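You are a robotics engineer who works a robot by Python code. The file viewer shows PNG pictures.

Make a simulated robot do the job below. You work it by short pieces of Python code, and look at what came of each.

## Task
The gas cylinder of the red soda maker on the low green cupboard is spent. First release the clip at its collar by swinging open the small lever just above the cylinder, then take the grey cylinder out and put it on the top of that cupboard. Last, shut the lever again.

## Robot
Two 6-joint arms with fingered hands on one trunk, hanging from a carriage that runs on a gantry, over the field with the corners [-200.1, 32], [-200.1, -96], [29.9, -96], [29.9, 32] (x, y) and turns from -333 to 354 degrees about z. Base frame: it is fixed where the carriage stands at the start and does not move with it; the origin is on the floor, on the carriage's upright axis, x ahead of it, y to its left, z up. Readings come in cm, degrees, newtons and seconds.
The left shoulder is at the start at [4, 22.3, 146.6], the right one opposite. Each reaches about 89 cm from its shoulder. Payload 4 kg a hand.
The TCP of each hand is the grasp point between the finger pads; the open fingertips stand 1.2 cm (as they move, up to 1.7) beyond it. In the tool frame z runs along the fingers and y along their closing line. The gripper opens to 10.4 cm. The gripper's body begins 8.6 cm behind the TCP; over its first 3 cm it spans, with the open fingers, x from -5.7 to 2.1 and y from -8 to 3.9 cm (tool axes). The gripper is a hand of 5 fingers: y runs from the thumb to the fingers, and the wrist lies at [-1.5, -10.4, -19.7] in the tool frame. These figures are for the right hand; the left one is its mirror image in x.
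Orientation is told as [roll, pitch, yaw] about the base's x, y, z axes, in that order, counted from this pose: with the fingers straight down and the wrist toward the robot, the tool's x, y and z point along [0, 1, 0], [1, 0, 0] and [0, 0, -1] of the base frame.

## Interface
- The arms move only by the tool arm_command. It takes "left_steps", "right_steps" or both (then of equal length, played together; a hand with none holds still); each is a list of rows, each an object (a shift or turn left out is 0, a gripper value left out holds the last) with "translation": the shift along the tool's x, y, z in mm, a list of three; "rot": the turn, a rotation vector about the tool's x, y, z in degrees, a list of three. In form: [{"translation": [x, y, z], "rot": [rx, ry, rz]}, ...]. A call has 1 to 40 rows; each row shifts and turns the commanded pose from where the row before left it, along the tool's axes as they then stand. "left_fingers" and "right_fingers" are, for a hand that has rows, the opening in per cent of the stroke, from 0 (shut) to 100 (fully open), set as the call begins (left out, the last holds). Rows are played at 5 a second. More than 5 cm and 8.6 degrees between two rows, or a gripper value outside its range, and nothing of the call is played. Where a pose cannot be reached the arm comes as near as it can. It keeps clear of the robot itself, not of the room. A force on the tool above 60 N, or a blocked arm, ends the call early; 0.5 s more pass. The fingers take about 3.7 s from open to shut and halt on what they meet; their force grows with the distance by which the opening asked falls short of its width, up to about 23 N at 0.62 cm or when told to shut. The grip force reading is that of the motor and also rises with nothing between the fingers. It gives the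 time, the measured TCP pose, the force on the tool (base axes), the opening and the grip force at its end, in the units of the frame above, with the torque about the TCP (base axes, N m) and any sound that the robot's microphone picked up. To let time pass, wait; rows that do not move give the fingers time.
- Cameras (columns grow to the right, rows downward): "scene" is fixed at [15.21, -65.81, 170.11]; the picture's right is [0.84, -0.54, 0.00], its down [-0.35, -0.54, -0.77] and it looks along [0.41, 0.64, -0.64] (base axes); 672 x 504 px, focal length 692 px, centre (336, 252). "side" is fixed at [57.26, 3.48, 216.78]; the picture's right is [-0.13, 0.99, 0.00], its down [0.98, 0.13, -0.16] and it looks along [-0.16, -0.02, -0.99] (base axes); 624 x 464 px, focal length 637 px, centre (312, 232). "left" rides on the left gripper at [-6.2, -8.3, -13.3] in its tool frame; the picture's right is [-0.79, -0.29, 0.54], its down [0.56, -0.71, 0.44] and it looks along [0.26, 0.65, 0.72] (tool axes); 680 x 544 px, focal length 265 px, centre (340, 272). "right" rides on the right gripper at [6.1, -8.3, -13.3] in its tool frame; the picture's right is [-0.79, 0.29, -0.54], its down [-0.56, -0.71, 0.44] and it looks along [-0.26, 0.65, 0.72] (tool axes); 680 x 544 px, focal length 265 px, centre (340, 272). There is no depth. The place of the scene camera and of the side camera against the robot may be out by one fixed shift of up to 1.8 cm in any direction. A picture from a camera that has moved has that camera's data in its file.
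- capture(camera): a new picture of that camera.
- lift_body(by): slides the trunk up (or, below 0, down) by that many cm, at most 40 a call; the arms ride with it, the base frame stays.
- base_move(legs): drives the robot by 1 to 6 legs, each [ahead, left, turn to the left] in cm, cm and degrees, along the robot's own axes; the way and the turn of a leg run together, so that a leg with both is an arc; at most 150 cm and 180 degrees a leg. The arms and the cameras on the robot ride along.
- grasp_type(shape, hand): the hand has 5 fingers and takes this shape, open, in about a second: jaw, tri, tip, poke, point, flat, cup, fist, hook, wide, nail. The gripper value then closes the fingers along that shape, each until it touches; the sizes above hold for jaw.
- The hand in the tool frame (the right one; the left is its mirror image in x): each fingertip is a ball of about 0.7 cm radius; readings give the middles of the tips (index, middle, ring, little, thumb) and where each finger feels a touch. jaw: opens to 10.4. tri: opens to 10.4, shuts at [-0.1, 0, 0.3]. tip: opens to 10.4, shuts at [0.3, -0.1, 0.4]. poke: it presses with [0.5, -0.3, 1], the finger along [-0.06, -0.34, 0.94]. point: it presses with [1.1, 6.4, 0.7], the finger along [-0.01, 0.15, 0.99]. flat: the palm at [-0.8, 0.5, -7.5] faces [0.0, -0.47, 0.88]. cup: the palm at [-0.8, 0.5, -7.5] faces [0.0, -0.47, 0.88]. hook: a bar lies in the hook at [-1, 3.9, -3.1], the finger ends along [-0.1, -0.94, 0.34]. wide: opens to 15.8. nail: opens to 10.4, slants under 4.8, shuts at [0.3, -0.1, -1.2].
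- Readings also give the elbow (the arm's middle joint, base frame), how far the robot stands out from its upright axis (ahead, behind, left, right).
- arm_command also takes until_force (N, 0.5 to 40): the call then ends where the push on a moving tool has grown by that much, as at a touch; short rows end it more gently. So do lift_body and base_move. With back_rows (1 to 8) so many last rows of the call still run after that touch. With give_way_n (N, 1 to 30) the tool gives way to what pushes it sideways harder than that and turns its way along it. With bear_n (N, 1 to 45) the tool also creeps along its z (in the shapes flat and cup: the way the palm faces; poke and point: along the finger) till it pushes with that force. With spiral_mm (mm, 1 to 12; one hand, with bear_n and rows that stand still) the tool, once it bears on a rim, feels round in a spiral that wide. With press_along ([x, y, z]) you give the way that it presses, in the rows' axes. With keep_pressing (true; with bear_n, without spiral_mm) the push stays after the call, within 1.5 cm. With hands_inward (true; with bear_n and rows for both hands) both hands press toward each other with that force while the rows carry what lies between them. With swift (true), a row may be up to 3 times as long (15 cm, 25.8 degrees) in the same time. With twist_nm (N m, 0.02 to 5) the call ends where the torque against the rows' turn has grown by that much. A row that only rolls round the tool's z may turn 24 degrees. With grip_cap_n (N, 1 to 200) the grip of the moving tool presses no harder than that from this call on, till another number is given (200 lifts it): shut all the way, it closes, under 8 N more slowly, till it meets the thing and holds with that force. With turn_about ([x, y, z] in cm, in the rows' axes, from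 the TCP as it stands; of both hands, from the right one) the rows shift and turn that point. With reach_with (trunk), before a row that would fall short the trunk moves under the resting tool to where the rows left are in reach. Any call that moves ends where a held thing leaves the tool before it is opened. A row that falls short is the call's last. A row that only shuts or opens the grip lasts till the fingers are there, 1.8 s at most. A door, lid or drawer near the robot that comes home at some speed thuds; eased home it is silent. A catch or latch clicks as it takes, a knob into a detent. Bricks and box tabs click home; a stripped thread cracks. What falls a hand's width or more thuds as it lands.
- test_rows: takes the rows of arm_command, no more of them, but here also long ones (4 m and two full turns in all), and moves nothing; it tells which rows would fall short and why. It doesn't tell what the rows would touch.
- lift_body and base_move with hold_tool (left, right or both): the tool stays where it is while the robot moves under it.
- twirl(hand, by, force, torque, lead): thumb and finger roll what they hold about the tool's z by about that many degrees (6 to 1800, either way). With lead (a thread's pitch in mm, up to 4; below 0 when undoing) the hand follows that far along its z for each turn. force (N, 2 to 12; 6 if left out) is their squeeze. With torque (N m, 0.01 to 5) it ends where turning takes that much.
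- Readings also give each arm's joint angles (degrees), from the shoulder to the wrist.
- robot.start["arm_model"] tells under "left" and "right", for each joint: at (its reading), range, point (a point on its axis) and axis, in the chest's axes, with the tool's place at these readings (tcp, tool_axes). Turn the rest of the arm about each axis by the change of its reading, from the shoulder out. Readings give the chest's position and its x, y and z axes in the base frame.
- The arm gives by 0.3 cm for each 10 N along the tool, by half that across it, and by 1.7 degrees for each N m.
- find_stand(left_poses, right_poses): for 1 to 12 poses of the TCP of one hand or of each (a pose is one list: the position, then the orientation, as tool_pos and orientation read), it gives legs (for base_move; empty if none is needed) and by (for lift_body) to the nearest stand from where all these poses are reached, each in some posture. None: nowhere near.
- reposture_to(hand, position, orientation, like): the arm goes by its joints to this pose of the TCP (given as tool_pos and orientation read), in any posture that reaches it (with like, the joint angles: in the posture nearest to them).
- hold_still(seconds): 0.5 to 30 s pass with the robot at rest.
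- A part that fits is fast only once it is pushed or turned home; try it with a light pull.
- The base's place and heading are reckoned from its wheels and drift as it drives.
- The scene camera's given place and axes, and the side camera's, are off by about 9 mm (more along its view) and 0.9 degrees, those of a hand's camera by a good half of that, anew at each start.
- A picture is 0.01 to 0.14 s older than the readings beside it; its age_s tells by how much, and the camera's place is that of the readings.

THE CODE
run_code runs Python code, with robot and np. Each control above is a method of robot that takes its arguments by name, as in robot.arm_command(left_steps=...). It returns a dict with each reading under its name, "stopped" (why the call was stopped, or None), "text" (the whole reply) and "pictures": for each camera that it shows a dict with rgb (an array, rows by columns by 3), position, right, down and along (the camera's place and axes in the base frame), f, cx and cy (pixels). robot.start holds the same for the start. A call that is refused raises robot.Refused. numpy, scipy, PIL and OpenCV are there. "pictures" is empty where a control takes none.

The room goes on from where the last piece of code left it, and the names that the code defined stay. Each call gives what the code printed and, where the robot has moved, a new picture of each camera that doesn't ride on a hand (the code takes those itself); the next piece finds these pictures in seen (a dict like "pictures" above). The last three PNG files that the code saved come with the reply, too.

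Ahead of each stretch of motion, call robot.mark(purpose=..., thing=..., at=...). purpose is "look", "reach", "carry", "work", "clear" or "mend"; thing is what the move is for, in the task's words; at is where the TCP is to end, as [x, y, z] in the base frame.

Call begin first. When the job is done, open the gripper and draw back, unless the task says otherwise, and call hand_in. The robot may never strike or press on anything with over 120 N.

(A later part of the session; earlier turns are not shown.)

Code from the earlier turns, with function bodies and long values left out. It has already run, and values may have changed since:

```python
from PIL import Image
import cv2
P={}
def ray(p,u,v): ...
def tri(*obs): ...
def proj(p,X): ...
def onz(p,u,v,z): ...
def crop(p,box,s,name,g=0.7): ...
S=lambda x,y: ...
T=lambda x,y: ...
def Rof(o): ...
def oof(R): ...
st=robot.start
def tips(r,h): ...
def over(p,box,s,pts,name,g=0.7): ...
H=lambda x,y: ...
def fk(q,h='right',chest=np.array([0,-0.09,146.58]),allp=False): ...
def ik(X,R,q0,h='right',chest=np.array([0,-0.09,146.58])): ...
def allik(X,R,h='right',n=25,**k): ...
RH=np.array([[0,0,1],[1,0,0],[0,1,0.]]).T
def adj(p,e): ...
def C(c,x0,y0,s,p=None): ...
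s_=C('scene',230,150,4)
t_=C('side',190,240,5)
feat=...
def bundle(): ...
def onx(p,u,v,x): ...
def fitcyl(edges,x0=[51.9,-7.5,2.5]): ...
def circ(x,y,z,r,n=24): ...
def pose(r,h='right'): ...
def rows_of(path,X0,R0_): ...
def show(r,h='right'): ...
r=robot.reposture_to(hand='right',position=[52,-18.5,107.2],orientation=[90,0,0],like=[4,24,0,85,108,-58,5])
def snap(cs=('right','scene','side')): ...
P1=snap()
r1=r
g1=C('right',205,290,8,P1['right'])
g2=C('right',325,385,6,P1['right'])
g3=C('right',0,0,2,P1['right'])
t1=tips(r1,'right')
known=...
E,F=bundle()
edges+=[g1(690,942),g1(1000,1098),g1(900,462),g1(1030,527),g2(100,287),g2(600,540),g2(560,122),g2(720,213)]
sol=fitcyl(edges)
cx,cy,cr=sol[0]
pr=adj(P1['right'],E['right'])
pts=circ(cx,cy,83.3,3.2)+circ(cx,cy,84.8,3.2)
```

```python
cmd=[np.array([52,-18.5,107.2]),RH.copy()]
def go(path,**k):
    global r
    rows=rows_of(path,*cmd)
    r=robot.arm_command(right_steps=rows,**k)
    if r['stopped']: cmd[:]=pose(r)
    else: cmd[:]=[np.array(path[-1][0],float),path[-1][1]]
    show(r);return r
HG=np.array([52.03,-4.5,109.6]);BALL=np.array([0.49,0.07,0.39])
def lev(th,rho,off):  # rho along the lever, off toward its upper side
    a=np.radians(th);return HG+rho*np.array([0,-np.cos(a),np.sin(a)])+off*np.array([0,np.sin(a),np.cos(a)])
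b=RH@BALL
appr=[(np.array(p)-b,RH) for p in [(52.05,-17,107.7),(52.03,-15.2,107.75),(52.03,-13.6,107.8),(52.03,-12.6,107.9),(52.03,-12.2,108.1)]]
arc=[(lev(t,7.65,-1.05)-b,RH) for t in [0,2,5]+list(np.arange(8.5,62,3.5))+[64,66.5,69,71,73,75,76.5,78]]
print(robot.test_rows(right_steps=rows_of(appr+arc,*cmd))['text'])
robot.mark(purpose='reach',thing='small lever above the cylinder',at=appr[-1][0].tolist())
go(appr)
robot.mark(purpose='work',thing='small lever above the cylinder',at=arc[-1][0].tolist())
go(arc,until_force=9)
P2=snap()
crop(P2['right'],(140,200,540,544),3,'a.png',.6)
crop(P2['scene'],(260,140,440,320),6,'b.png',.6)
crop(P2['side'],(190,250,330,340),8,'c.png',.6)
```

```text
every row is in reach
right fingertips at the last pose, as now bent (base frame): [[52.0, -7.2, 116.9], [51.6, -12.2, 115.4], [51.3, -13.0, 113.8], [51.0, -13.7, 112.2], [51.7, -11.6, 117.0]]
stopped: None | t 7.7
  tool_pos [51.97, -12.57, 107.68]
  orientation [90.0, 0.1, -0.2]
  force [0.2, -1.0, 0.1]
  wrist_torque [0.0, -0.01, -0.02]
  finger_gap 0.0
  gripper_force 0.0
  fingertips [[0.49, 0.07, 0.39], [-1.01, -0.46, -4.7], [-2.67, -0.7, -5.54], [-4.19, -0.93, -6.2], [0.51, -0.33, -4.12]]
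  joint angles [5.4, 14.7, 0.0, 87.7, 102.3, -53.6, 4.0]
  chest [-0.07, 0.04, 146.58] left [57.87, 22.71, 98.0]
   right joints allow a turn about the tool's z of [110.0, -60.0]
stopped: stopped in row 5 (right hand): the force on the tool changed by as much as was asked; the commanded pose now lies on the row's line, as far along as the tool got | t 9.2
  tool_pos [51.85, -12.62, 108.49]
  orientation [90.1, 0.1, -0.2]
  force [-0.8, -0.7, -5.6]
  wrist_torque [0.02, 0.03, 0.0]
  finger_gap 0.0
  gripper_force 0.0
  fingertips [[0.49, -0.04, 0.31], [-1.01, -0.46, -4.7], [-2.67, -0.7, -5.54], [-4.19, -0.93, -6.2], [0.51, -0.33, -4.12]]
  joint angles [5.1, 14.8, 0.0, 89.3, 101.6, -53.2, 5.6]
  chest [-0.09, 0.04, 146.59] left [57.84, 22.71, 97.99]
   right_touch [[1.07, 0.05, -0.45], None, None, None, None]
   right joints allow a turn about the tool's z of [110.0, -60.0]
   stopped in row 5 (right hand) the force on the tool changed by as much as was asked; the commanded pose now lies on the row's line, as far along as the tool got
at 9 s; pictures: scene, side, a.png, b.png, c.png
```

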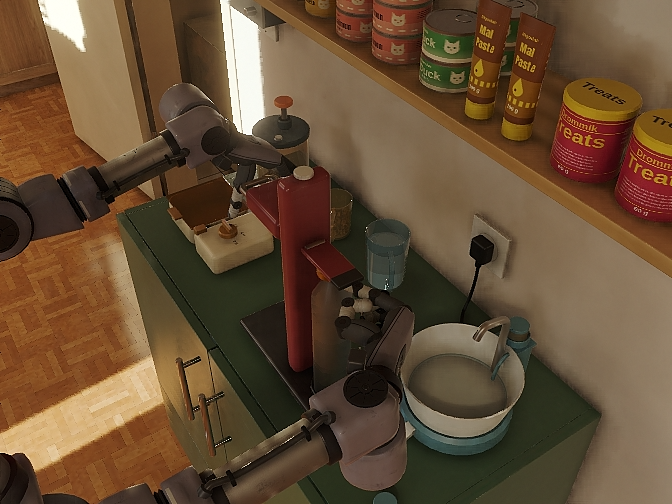

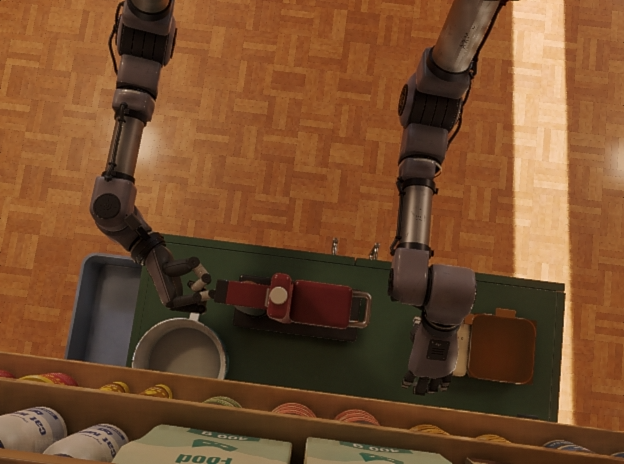

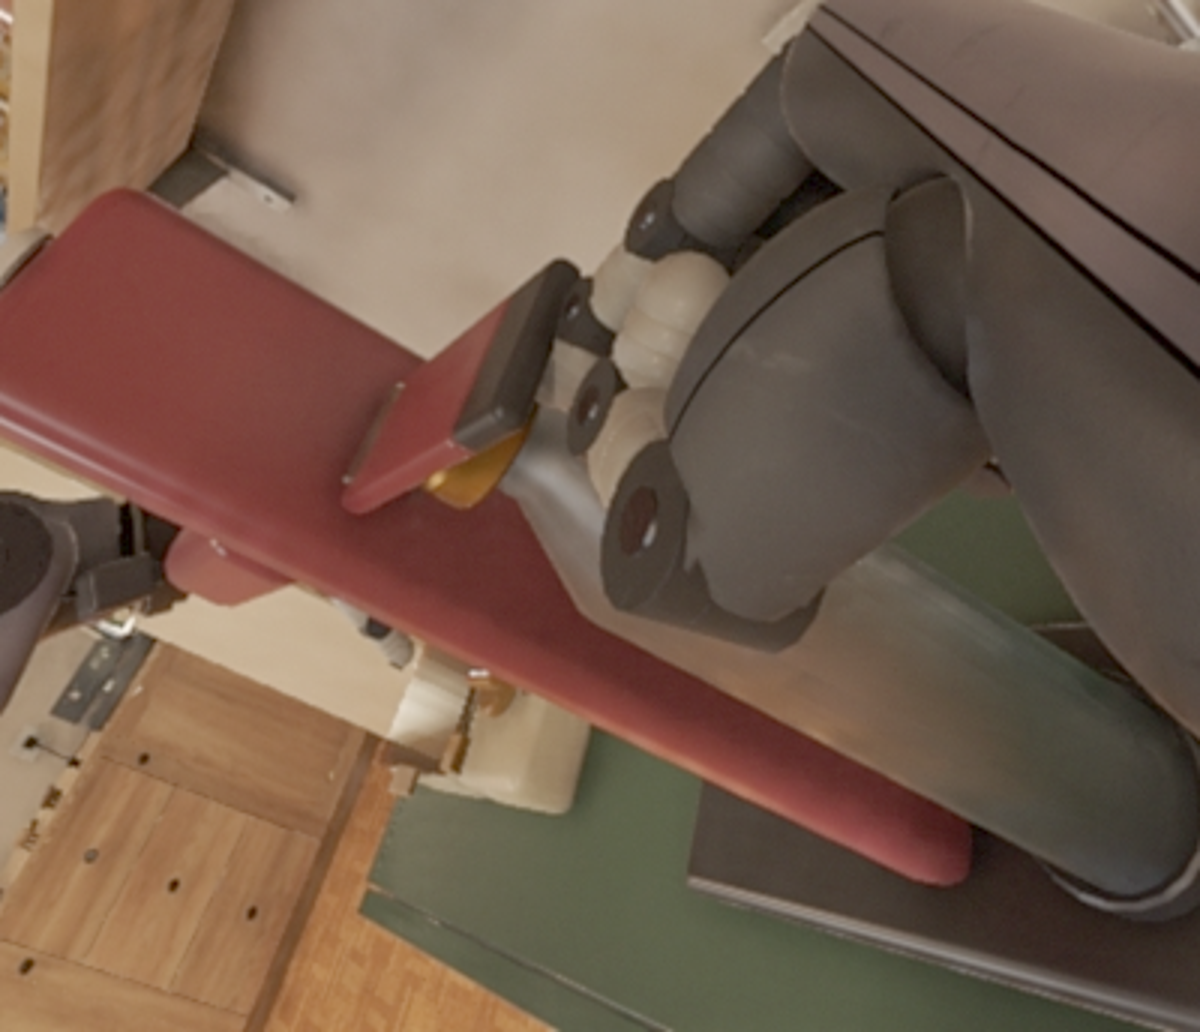

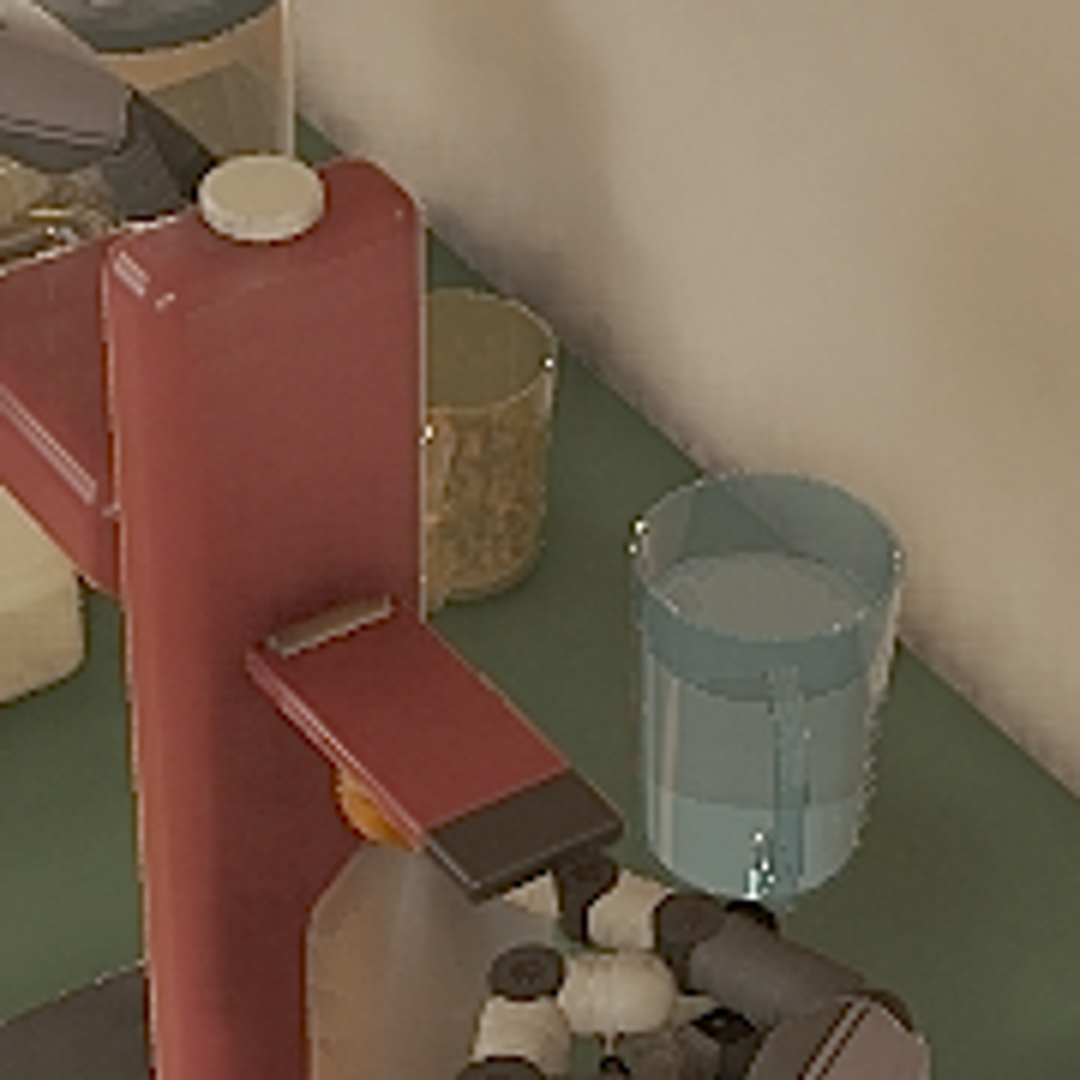

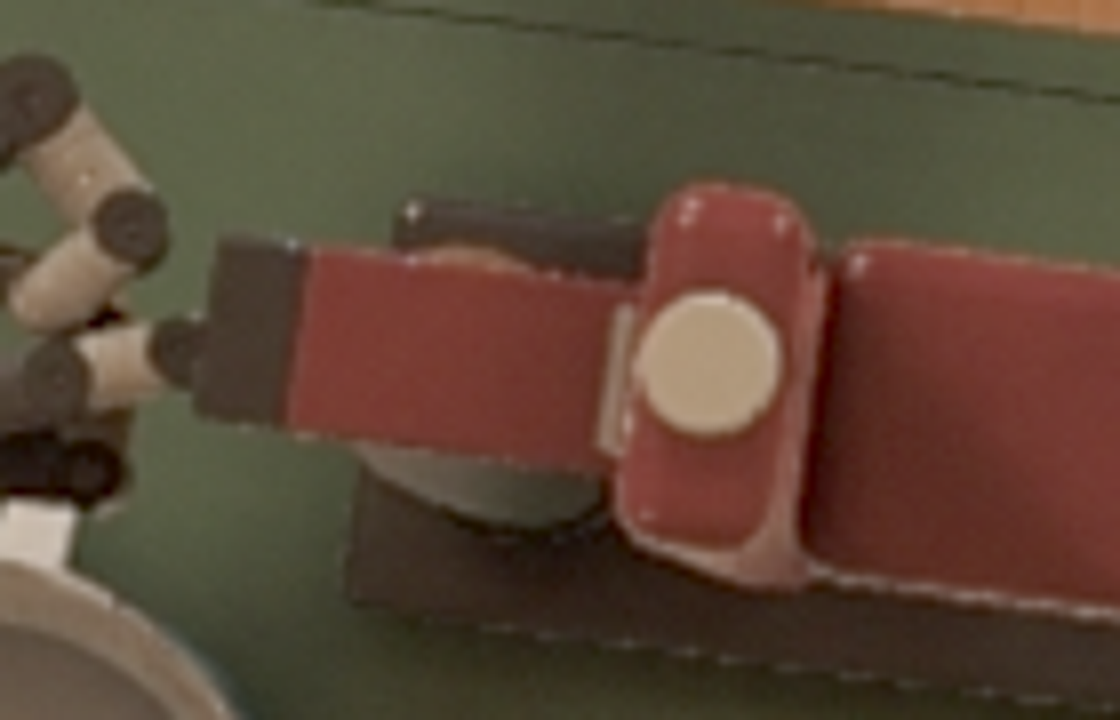

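```python
print(r['text'])
def shift(a,b,box):
    x0,y0,x1,y1=box
    A_=cv2.cvtColor(a['rgb'][y0:y1,x0:x1],cv2.COLOR_RGB2GRAY).astype(np.float32);B_=cv2.cvtColor(b['rgb'][y0:y1,x0:x1],cv2.COLOR_RGB2GRAY).astype(np.float32)
    w=np.eye(2,3,dtype=np.float32)
    try:
        cc,w=cv2.findTransformECC(A_,B_,w,cv2.MOTION_TRANSLATION,(3,100,1e-5),None,3);return np.round(w[:,2],2),round(cc,3)
    except Exception as e: return None
boxes={'scene':{'button':(285,160,335,195),'hinge':(298,234,330,256),'baseL':(232,305,275,345),'jug':(360,215,415,290),'tip':(335,262,366,282)},
'side':{'button':(265,280,293,312),'handle':(345,285,378,332),'baseFL':(335,330,365,348),'tip':(215,276,232,308),'door':(325,235,385,262),'baseR':(230,315,260,335)}}
for c in boxes:
    for n,bx in boxes[c].items(): print(c,n,shift(P[c],P1[c],bx),shift(P1[c],P2[c],bx))
def pair(a,b,box,s,name):
    crop(a,box,s,'/tmp/1.png',.6);crop(b,box,s,'/tmp/2.png',.6)
    Image.fromarray(np.hstack([np.array(Image.open('/tmp/1.png')),np.array(Image.open('/tmp/2.png'))])).save(name)
pair(P1['scene'],P2['scene'],(230,155,380,400),5,'a.png')
pr=adj(P2['right'],E['right'])
over(pr,(120,230,600,544),3,[F[k] for k in ['tipn','tipf','brn','brf','hn','hf','bnl','bnr']]+circ(cx,cy,103.8,cr)+circ(cx,cy,84.8,3.2),'b.png',.6)
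```

```text
clock: 9.2
left_tool_pos: [57.84, 22.71, 97.99]
left_orientation: [0.1, 0.1, 0.0]
left_force: [0.0, -0.2, 0.3]
left_wrist_torque: [0.01, -0.01, 0.02]
left_finger_gap: 10.37
left_gripper_force: 0.0
left_shape: jaw
left_fingertips: [[-1.13, 5.83, 0.31], [1.04, 5.91, 0.41], [3.09, 5.84, -0.01], [5.5, 5.51, -1.85], [-0.01, -5.89, 0.23]]
left_joint angles: [16.4, -6.1, 0.0, 85.1, -6.3, -64.5, 0.5]
left_elbow: [16.46, 18.89, 114.74]
right_tool_pos: [51.85, -12.62, 108.49]
right_orientation: [90.1, 0.1, -0.2]
right_force: [-0.8, -0.7, -5.6]
right_wrist_torque: [0.02, 0.03, 0.0]
right_finger_gap: 0.0
right_gripper_force: 0.0
right_shape: poke
right_fingertips: [[0.49, -0.04, 0.31], [-1.01, -0.46, -4.7], [-2.67, -0.7, -5.54], [-4.19, -0.93, -6.2], [0.51, -0.33, -4.12]]
right_touch: [[1.07, 0.05, -0.45], -, -, -, -]
right_joint angles: [5.1, 14.8, 0.0, 89.3, 101.6, -53.2, 5.6]
right_elbow: [9.88, -31.22, 113.72]
right joints allow a turn about the tool's z of: [110.0, -60.0]
trunk travel left (down, up): [-71.8, 8.2]
robot x, y, heading: [-0.0, 0.17, -0.2]
stands out: [65.5, 9.4, 29.0, 37.6]
chest position: [-0.09, 0.04, 146.59]
chest axes: [[1.0, 0.0, -0.0004], [0.0, 1.0, 0.0], [0.0004, 0.0, 1.0]]
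stopped in row 5 (right hand): the force on the tool changed by as much as was asked; the commanded pose now lies on the row's line, as far along as the tool got
scene button (array([ 0.06, -0.11], dtype=float32), 0.991) (array([-0.41,  0.26], dtype=float32), 0.982)
scene hinge (array([-0.04, -0.02], dtype=float32), 0.992) (array([-0.61,  0.34], dtype=float32), 0.871)
scene baseL (array([-0.01, -0.02], dtype=float32), 0.988) (array([-0.09,  0.02], dtype=float32), 0.99)
scene jug (array([-0.01, -0.02], dtype=float32), 0.998) (array([-0.01, -0.14], dtype=float32), 0.96)
scene tip (array([-0.02, -0.03], dtype=float32), 0.995) (array([-0.72,  0.11], dtype=float32), 0.966)
side button (array([0.08, 0.07], dtype=float32), 0.999) (array([-0.12, -0.69], dtype=float32), 0.994)
side handle (array([-0.05, -0.  ], dtype=float32), 0.996) (array([-0.09, -0.21], dtype=float32), 0.929)
side baseFL (array([-0.04,  0.05], dtype=float32), 0.996) (array([-0.06, -0.16], dtype=float32), 0.983)
side tip (array([-0.12,  0.07], dtype=float32), 0.972) (array([-0.08, -0.87], dtype=float32), 0.966)
side door (array([ 0.15, -0.01], dtype=float32), 0.968) (array([0.  , 0.01], dtype=float32), 0.998)
side baseR (array([-0.37,  0.17], dtype=float32), 0.847) (array([ 2.69, -0.07], dtype=float32), 0.871)
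at 9 s; pictures: 2.png, a.png, b.png
```

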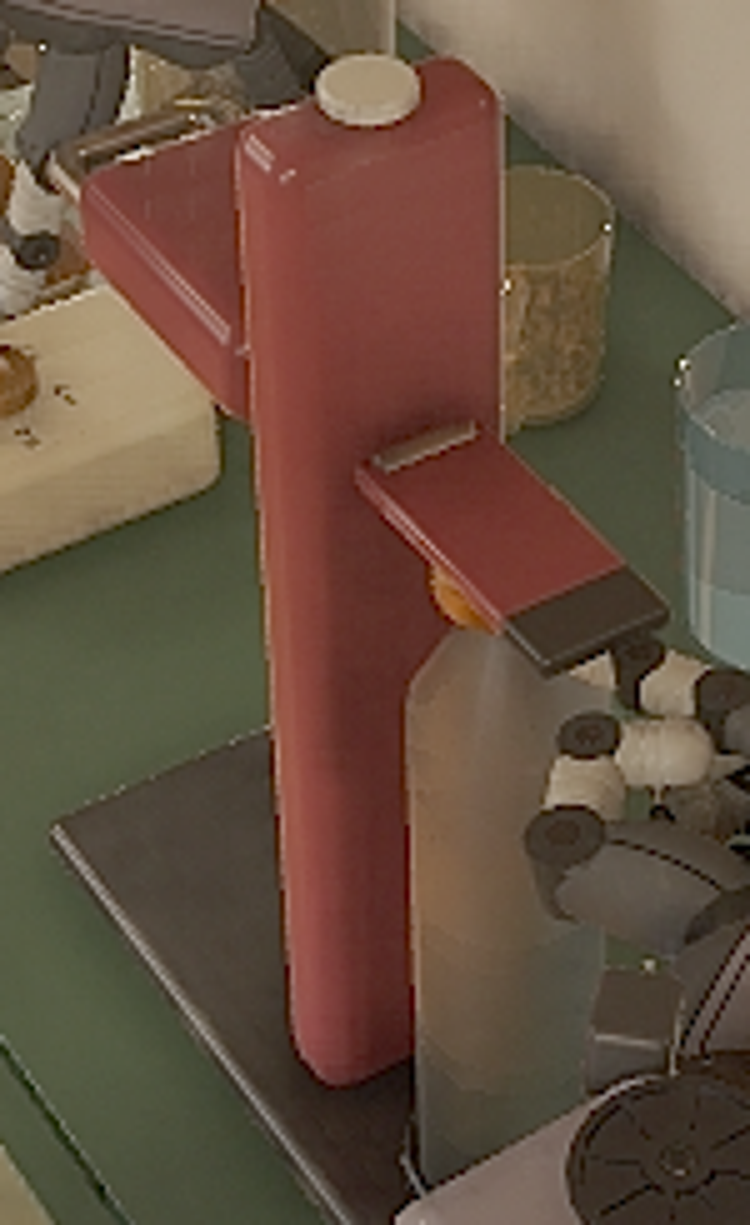

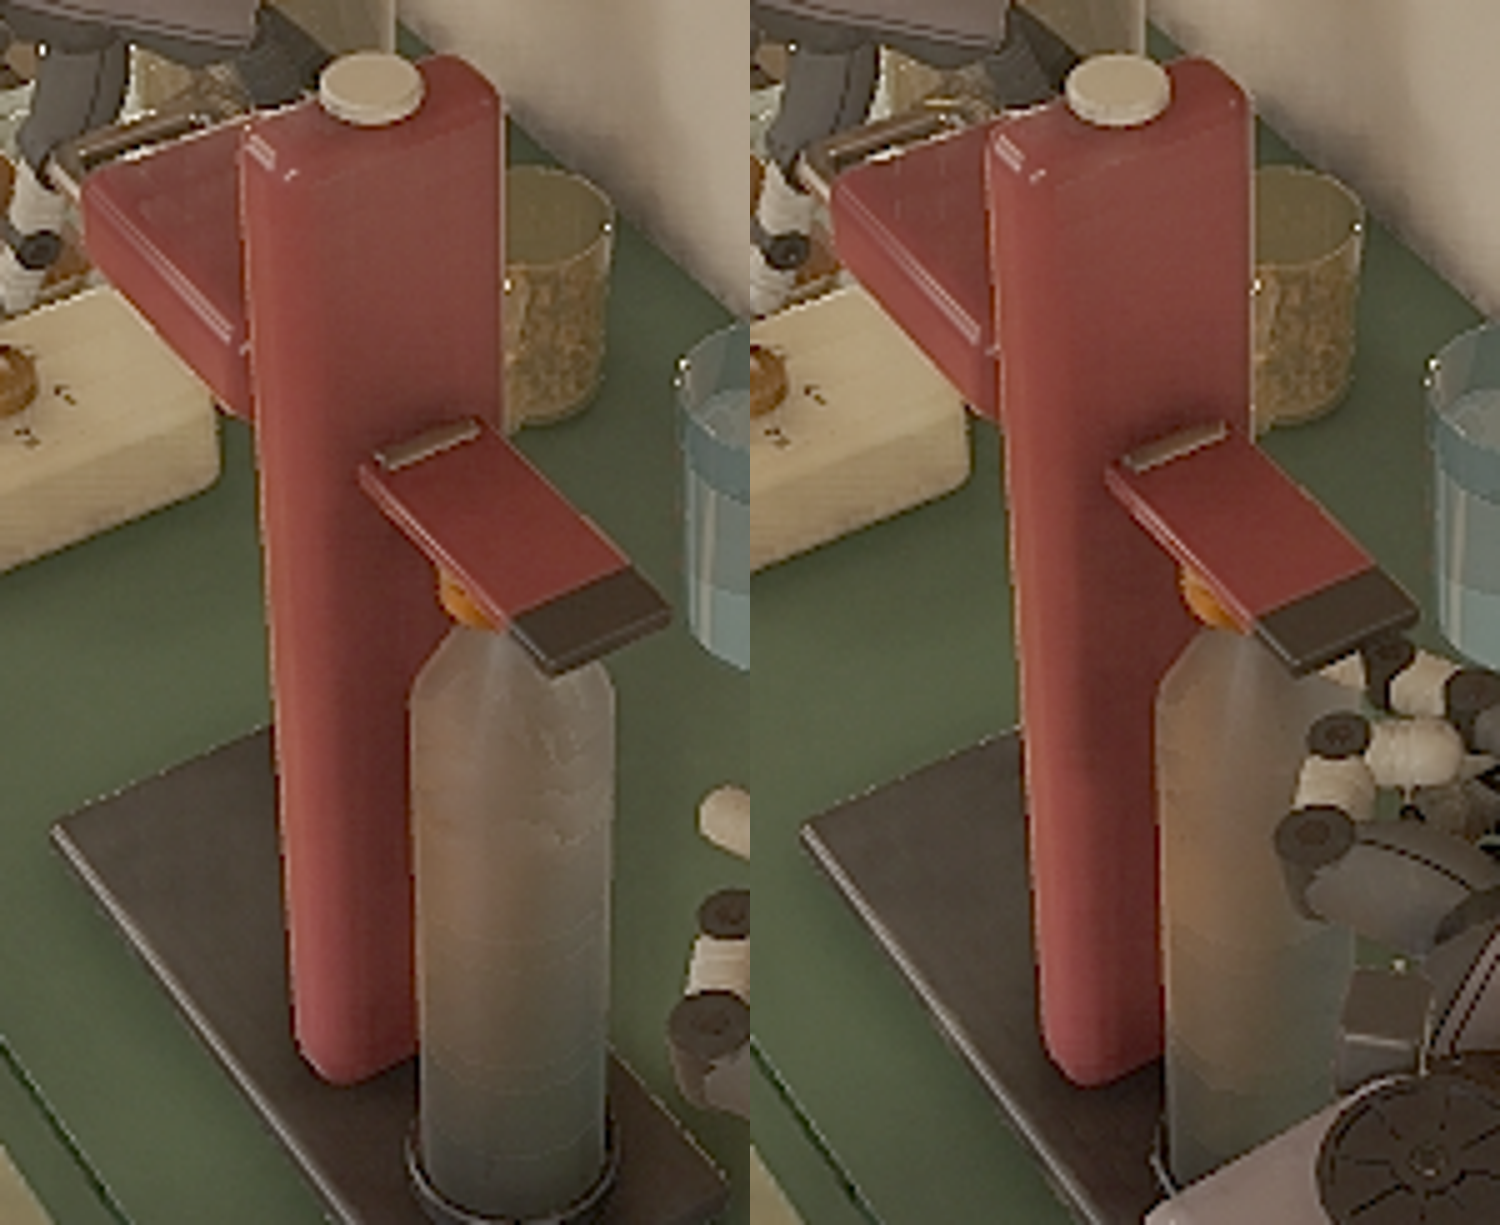

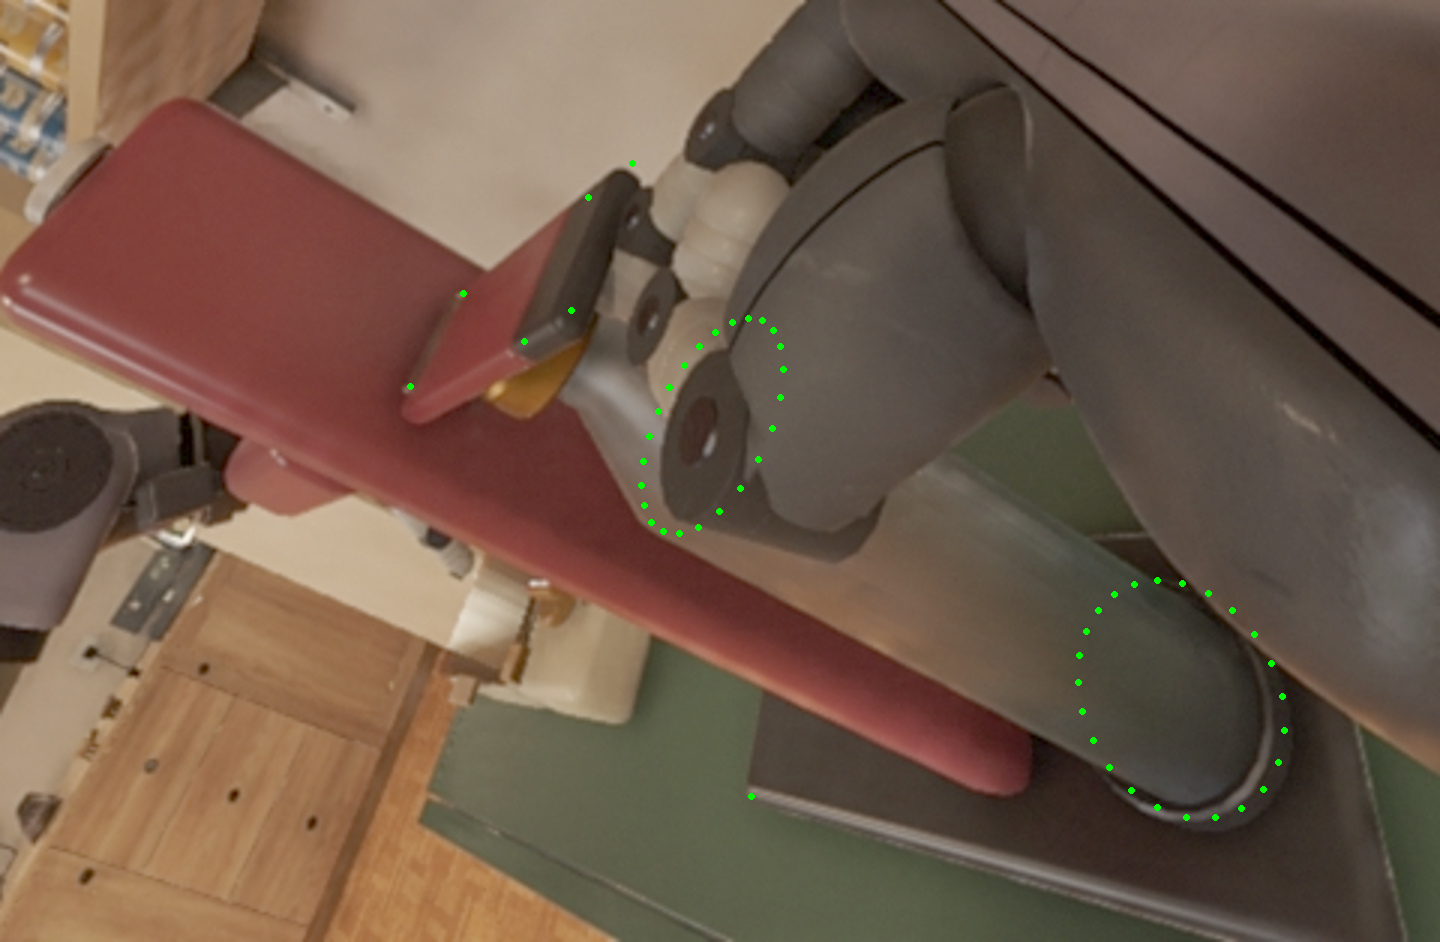

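```python
X=cmd[0].copy()
path=[(X+np.array([0.015,-0.005,0.14])*i,cmd[1]) for i in range(1,6)]
robot.mark(purpose='work',thing='small lever above the cylinder',at=path[-1][0].tolist())
go(path,until_force=16)
P3=snap()
for c in boxes:
    for n,bx in boxes[c].items(): print(c,n,shift(P2[c],P3[c],bx))
def pair(a,b,box,s,name):
    ims=[]
    for p in (a,b):
        im=Image.fromarray((255*(p['rgb']/255.)**.6).astype(np.uint8)).crop(box);ims.append(np.array(im.resize((im.width*s,im.height*s),Image.BICUBIC)))
    Image.fromarray(np.hstack(ims)).save(name)
pair(P2['scene'],P3['scene'],(230,155,380,400),5,'a.png')
pr=adj(P3['right'],E['right'])
over(pr,(120,230,600,544),3,[F[k] for k in ['tipn','tipf','brn','brf','hn','hf','bnl','bnr']]+circ(cx,cy,103.8,cr)+circ(cx,cy,84.8,3.2),'b.png',.6)
```

```text
stopped: None | t 10.5
  tool_pos [51.85, -12.72, 108.75]
  orientation [90.0, 0.3, -0.1]
  force [-0.8, 0.8, -14.7]
  wrist_torque [0.0, 0.06, -0.04]
  finger_gap 0.0
  gripper_force 0.0
  fingertips [[0.55, -0.05, 0.27], [-1.01, -0.46, -4.7], [-2.67, -0.7, -5.54], [-4.19, -0.93, -6.2], [0.51, -0.33, -4.12]]
  joint angles [4.9, 14.9, 0.0, 90.5, 100.7, -53.0, 7.0]
  chest [-0.03, 0.04, 146.48] left [57.85, 22.9, 98.1]
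   right_touch [[0.98, 0.27, -0.21], None, None, None, None]
   right joints allow a turn about the tool's z of [110.0, -60.0]
scene button (array([-0.47, -1.29], dtype=float32), 0.962)
scene hinge (array([-0.49, -1.32], dtype=float32), 0.86)
scene baseL (array([0.38, 0.39], dtype=float32), 0.943)
scene jug (array([ 0.1 , -1.04], dtype=float32), 0.944)
scene tip (array([-0.06, -2.39], dtype=float32), 0.91)
side button (array([1.27, 0.55], dtype=float32), 0.985)
side handle (array([0.88, 0.34], dtype=float32), 0.893)
side baseFL (array([-0.2 ,  0.09], dtype=float32), 0.987)
side tip (array([0.75, 0.4 ], dtype=float32), 0.925)
side door (array([0.01, 0.  ], dtype=float32), 1.0)
side baseR (array([-0.07,  0.19], dtype=float32), 0.959)
at 11 s; pictures: scene, side, a.png, b.png
```

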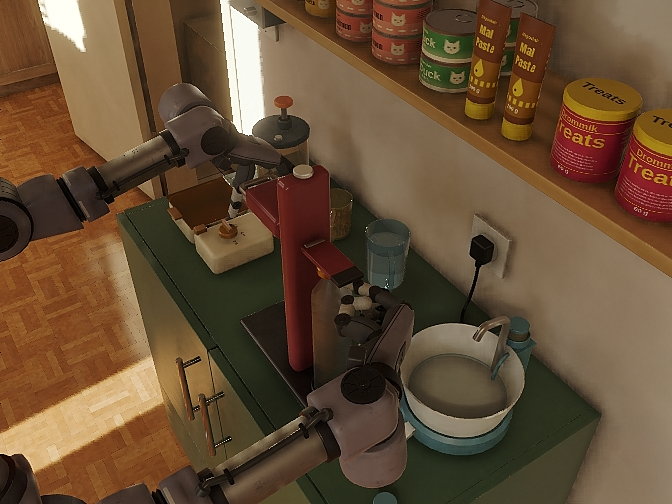

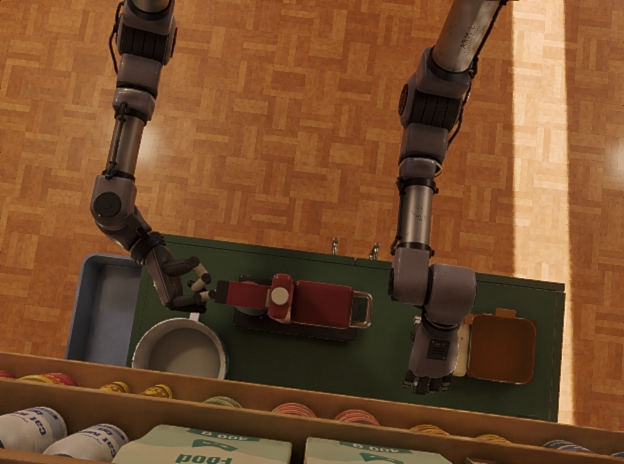

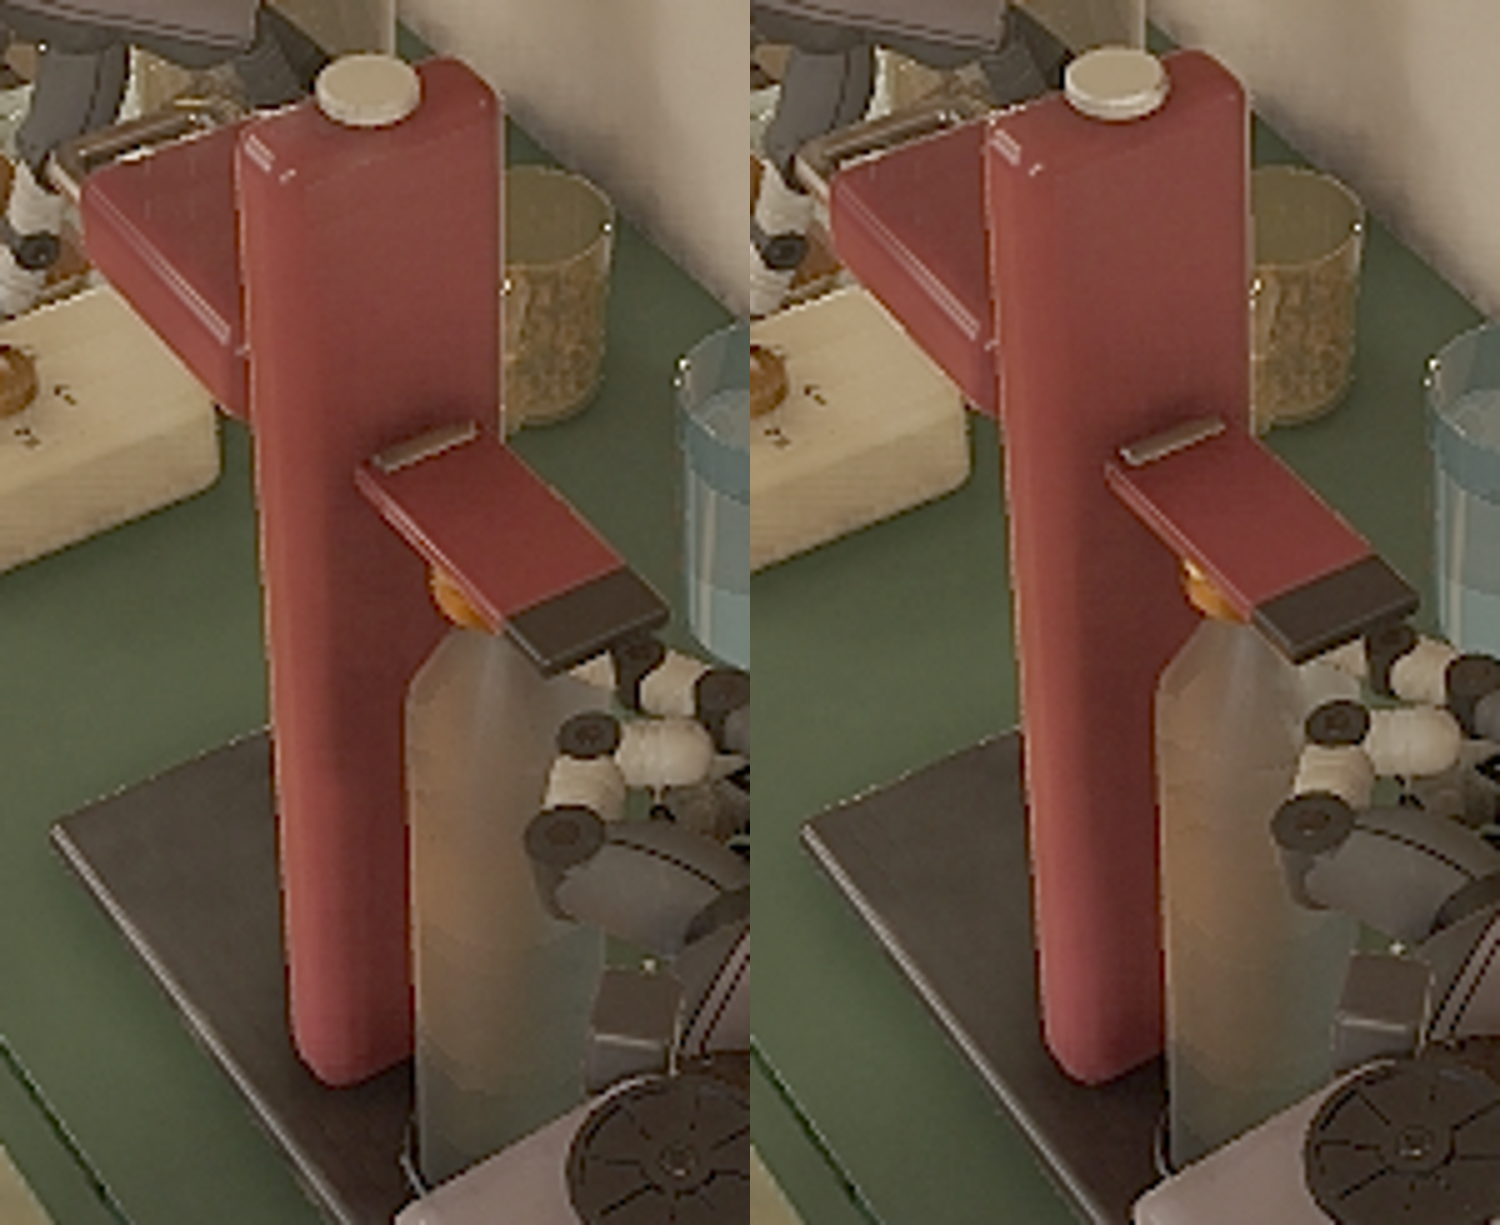

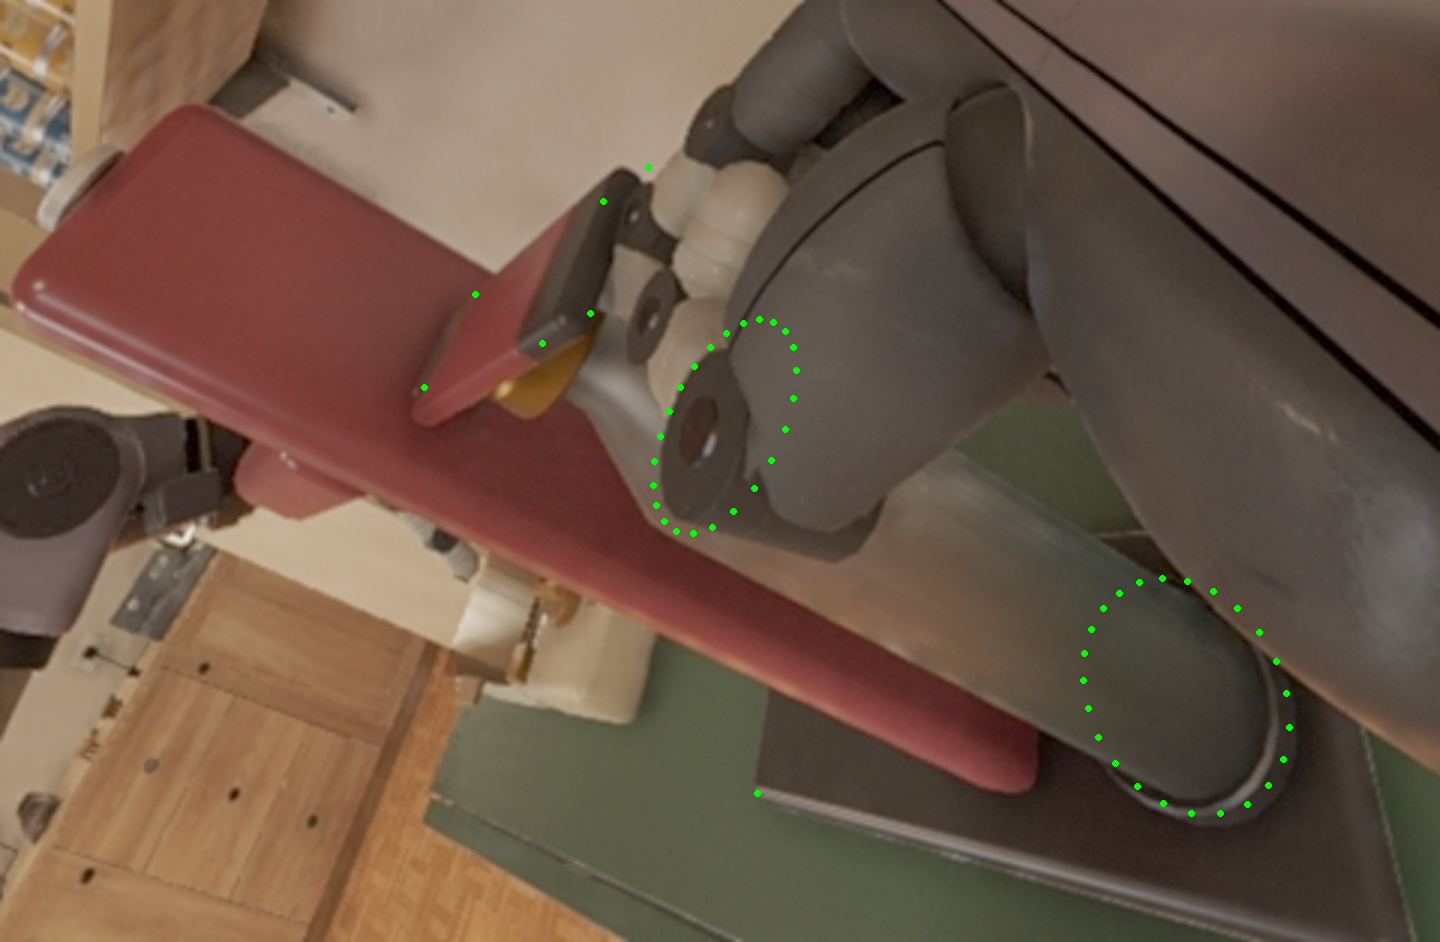

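```python
def tri2(*obs): return tri(*[(adj(p,E[c]),u,v) for c,p,u,v in obs])
print('head near-left top',tri2(s_(66,160),t_(808,232)))
print('handle near-left',tri2(s_(47,147),t_(903,266)))
print('column top near -y',tri2(s_(232,160),t_(430,185)))
print('column top near +y',tri2(s_(201,128),t_(487,190)))
sd=adj(P3['side'],E['side']);sc=adj(P3['scene'],E['scene']);pr=adj(P3['right'],E['right'])
t3=C('side',190,250,8,P3['side'])
def rect(x0,x1,y0,y1,z): return [(x,y,z) for x in np.linspace(x0,x1,8) for y in (y0,y1)]+[(x,y,z) for y in np.linspace(y0,y1,6) for x in (x0,x1)]
pts=rect(48.4,55.5,-3.7,-0.1,119.3)+rect(48.5,55.4,0.3,9.8,112.5)
over(sd,(200,250,390,350),6,pts,'a.png',.6)
over(sc,(230,155,380,400),5,pts+rect(48.4,55.5,-3.85,-0.25,83.6)+rect(48.5,55.4,0.3,9.8,108.5),'b.png',.6)
pair(P2['right'],P3['right'],(240,275,350,385),7,'c.png')
RL=np.array([[0,0,-1],[1,0,0],[0,-1,0.]]).T
print(oof(RL));print(allik(np.array([51.9,-2,100]),RL,'left',n=12))
```

```text
head near-left top (array([ 48.69,   9.11, 111.98]), [0.23, 0.23])
handle near-left (array([ 49.39,  12.43, 110.3 ]), [0.33, 0.33])
column top near -y (array([ 49.07,  -2.89, 119.06]), [0.04, 0.04])
column top near +y (array([ 49.01,  -1.11, 119.25]), [0.03, 0.03])
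[-90.   0.   0.]
[[ 13.  -7.   0.  42. -70.  56. 137.]
 [ 10.  -4.   0.  69.  94. -52. -14.]]
at 11 s; pictures: a.png, b.png, c.png
```

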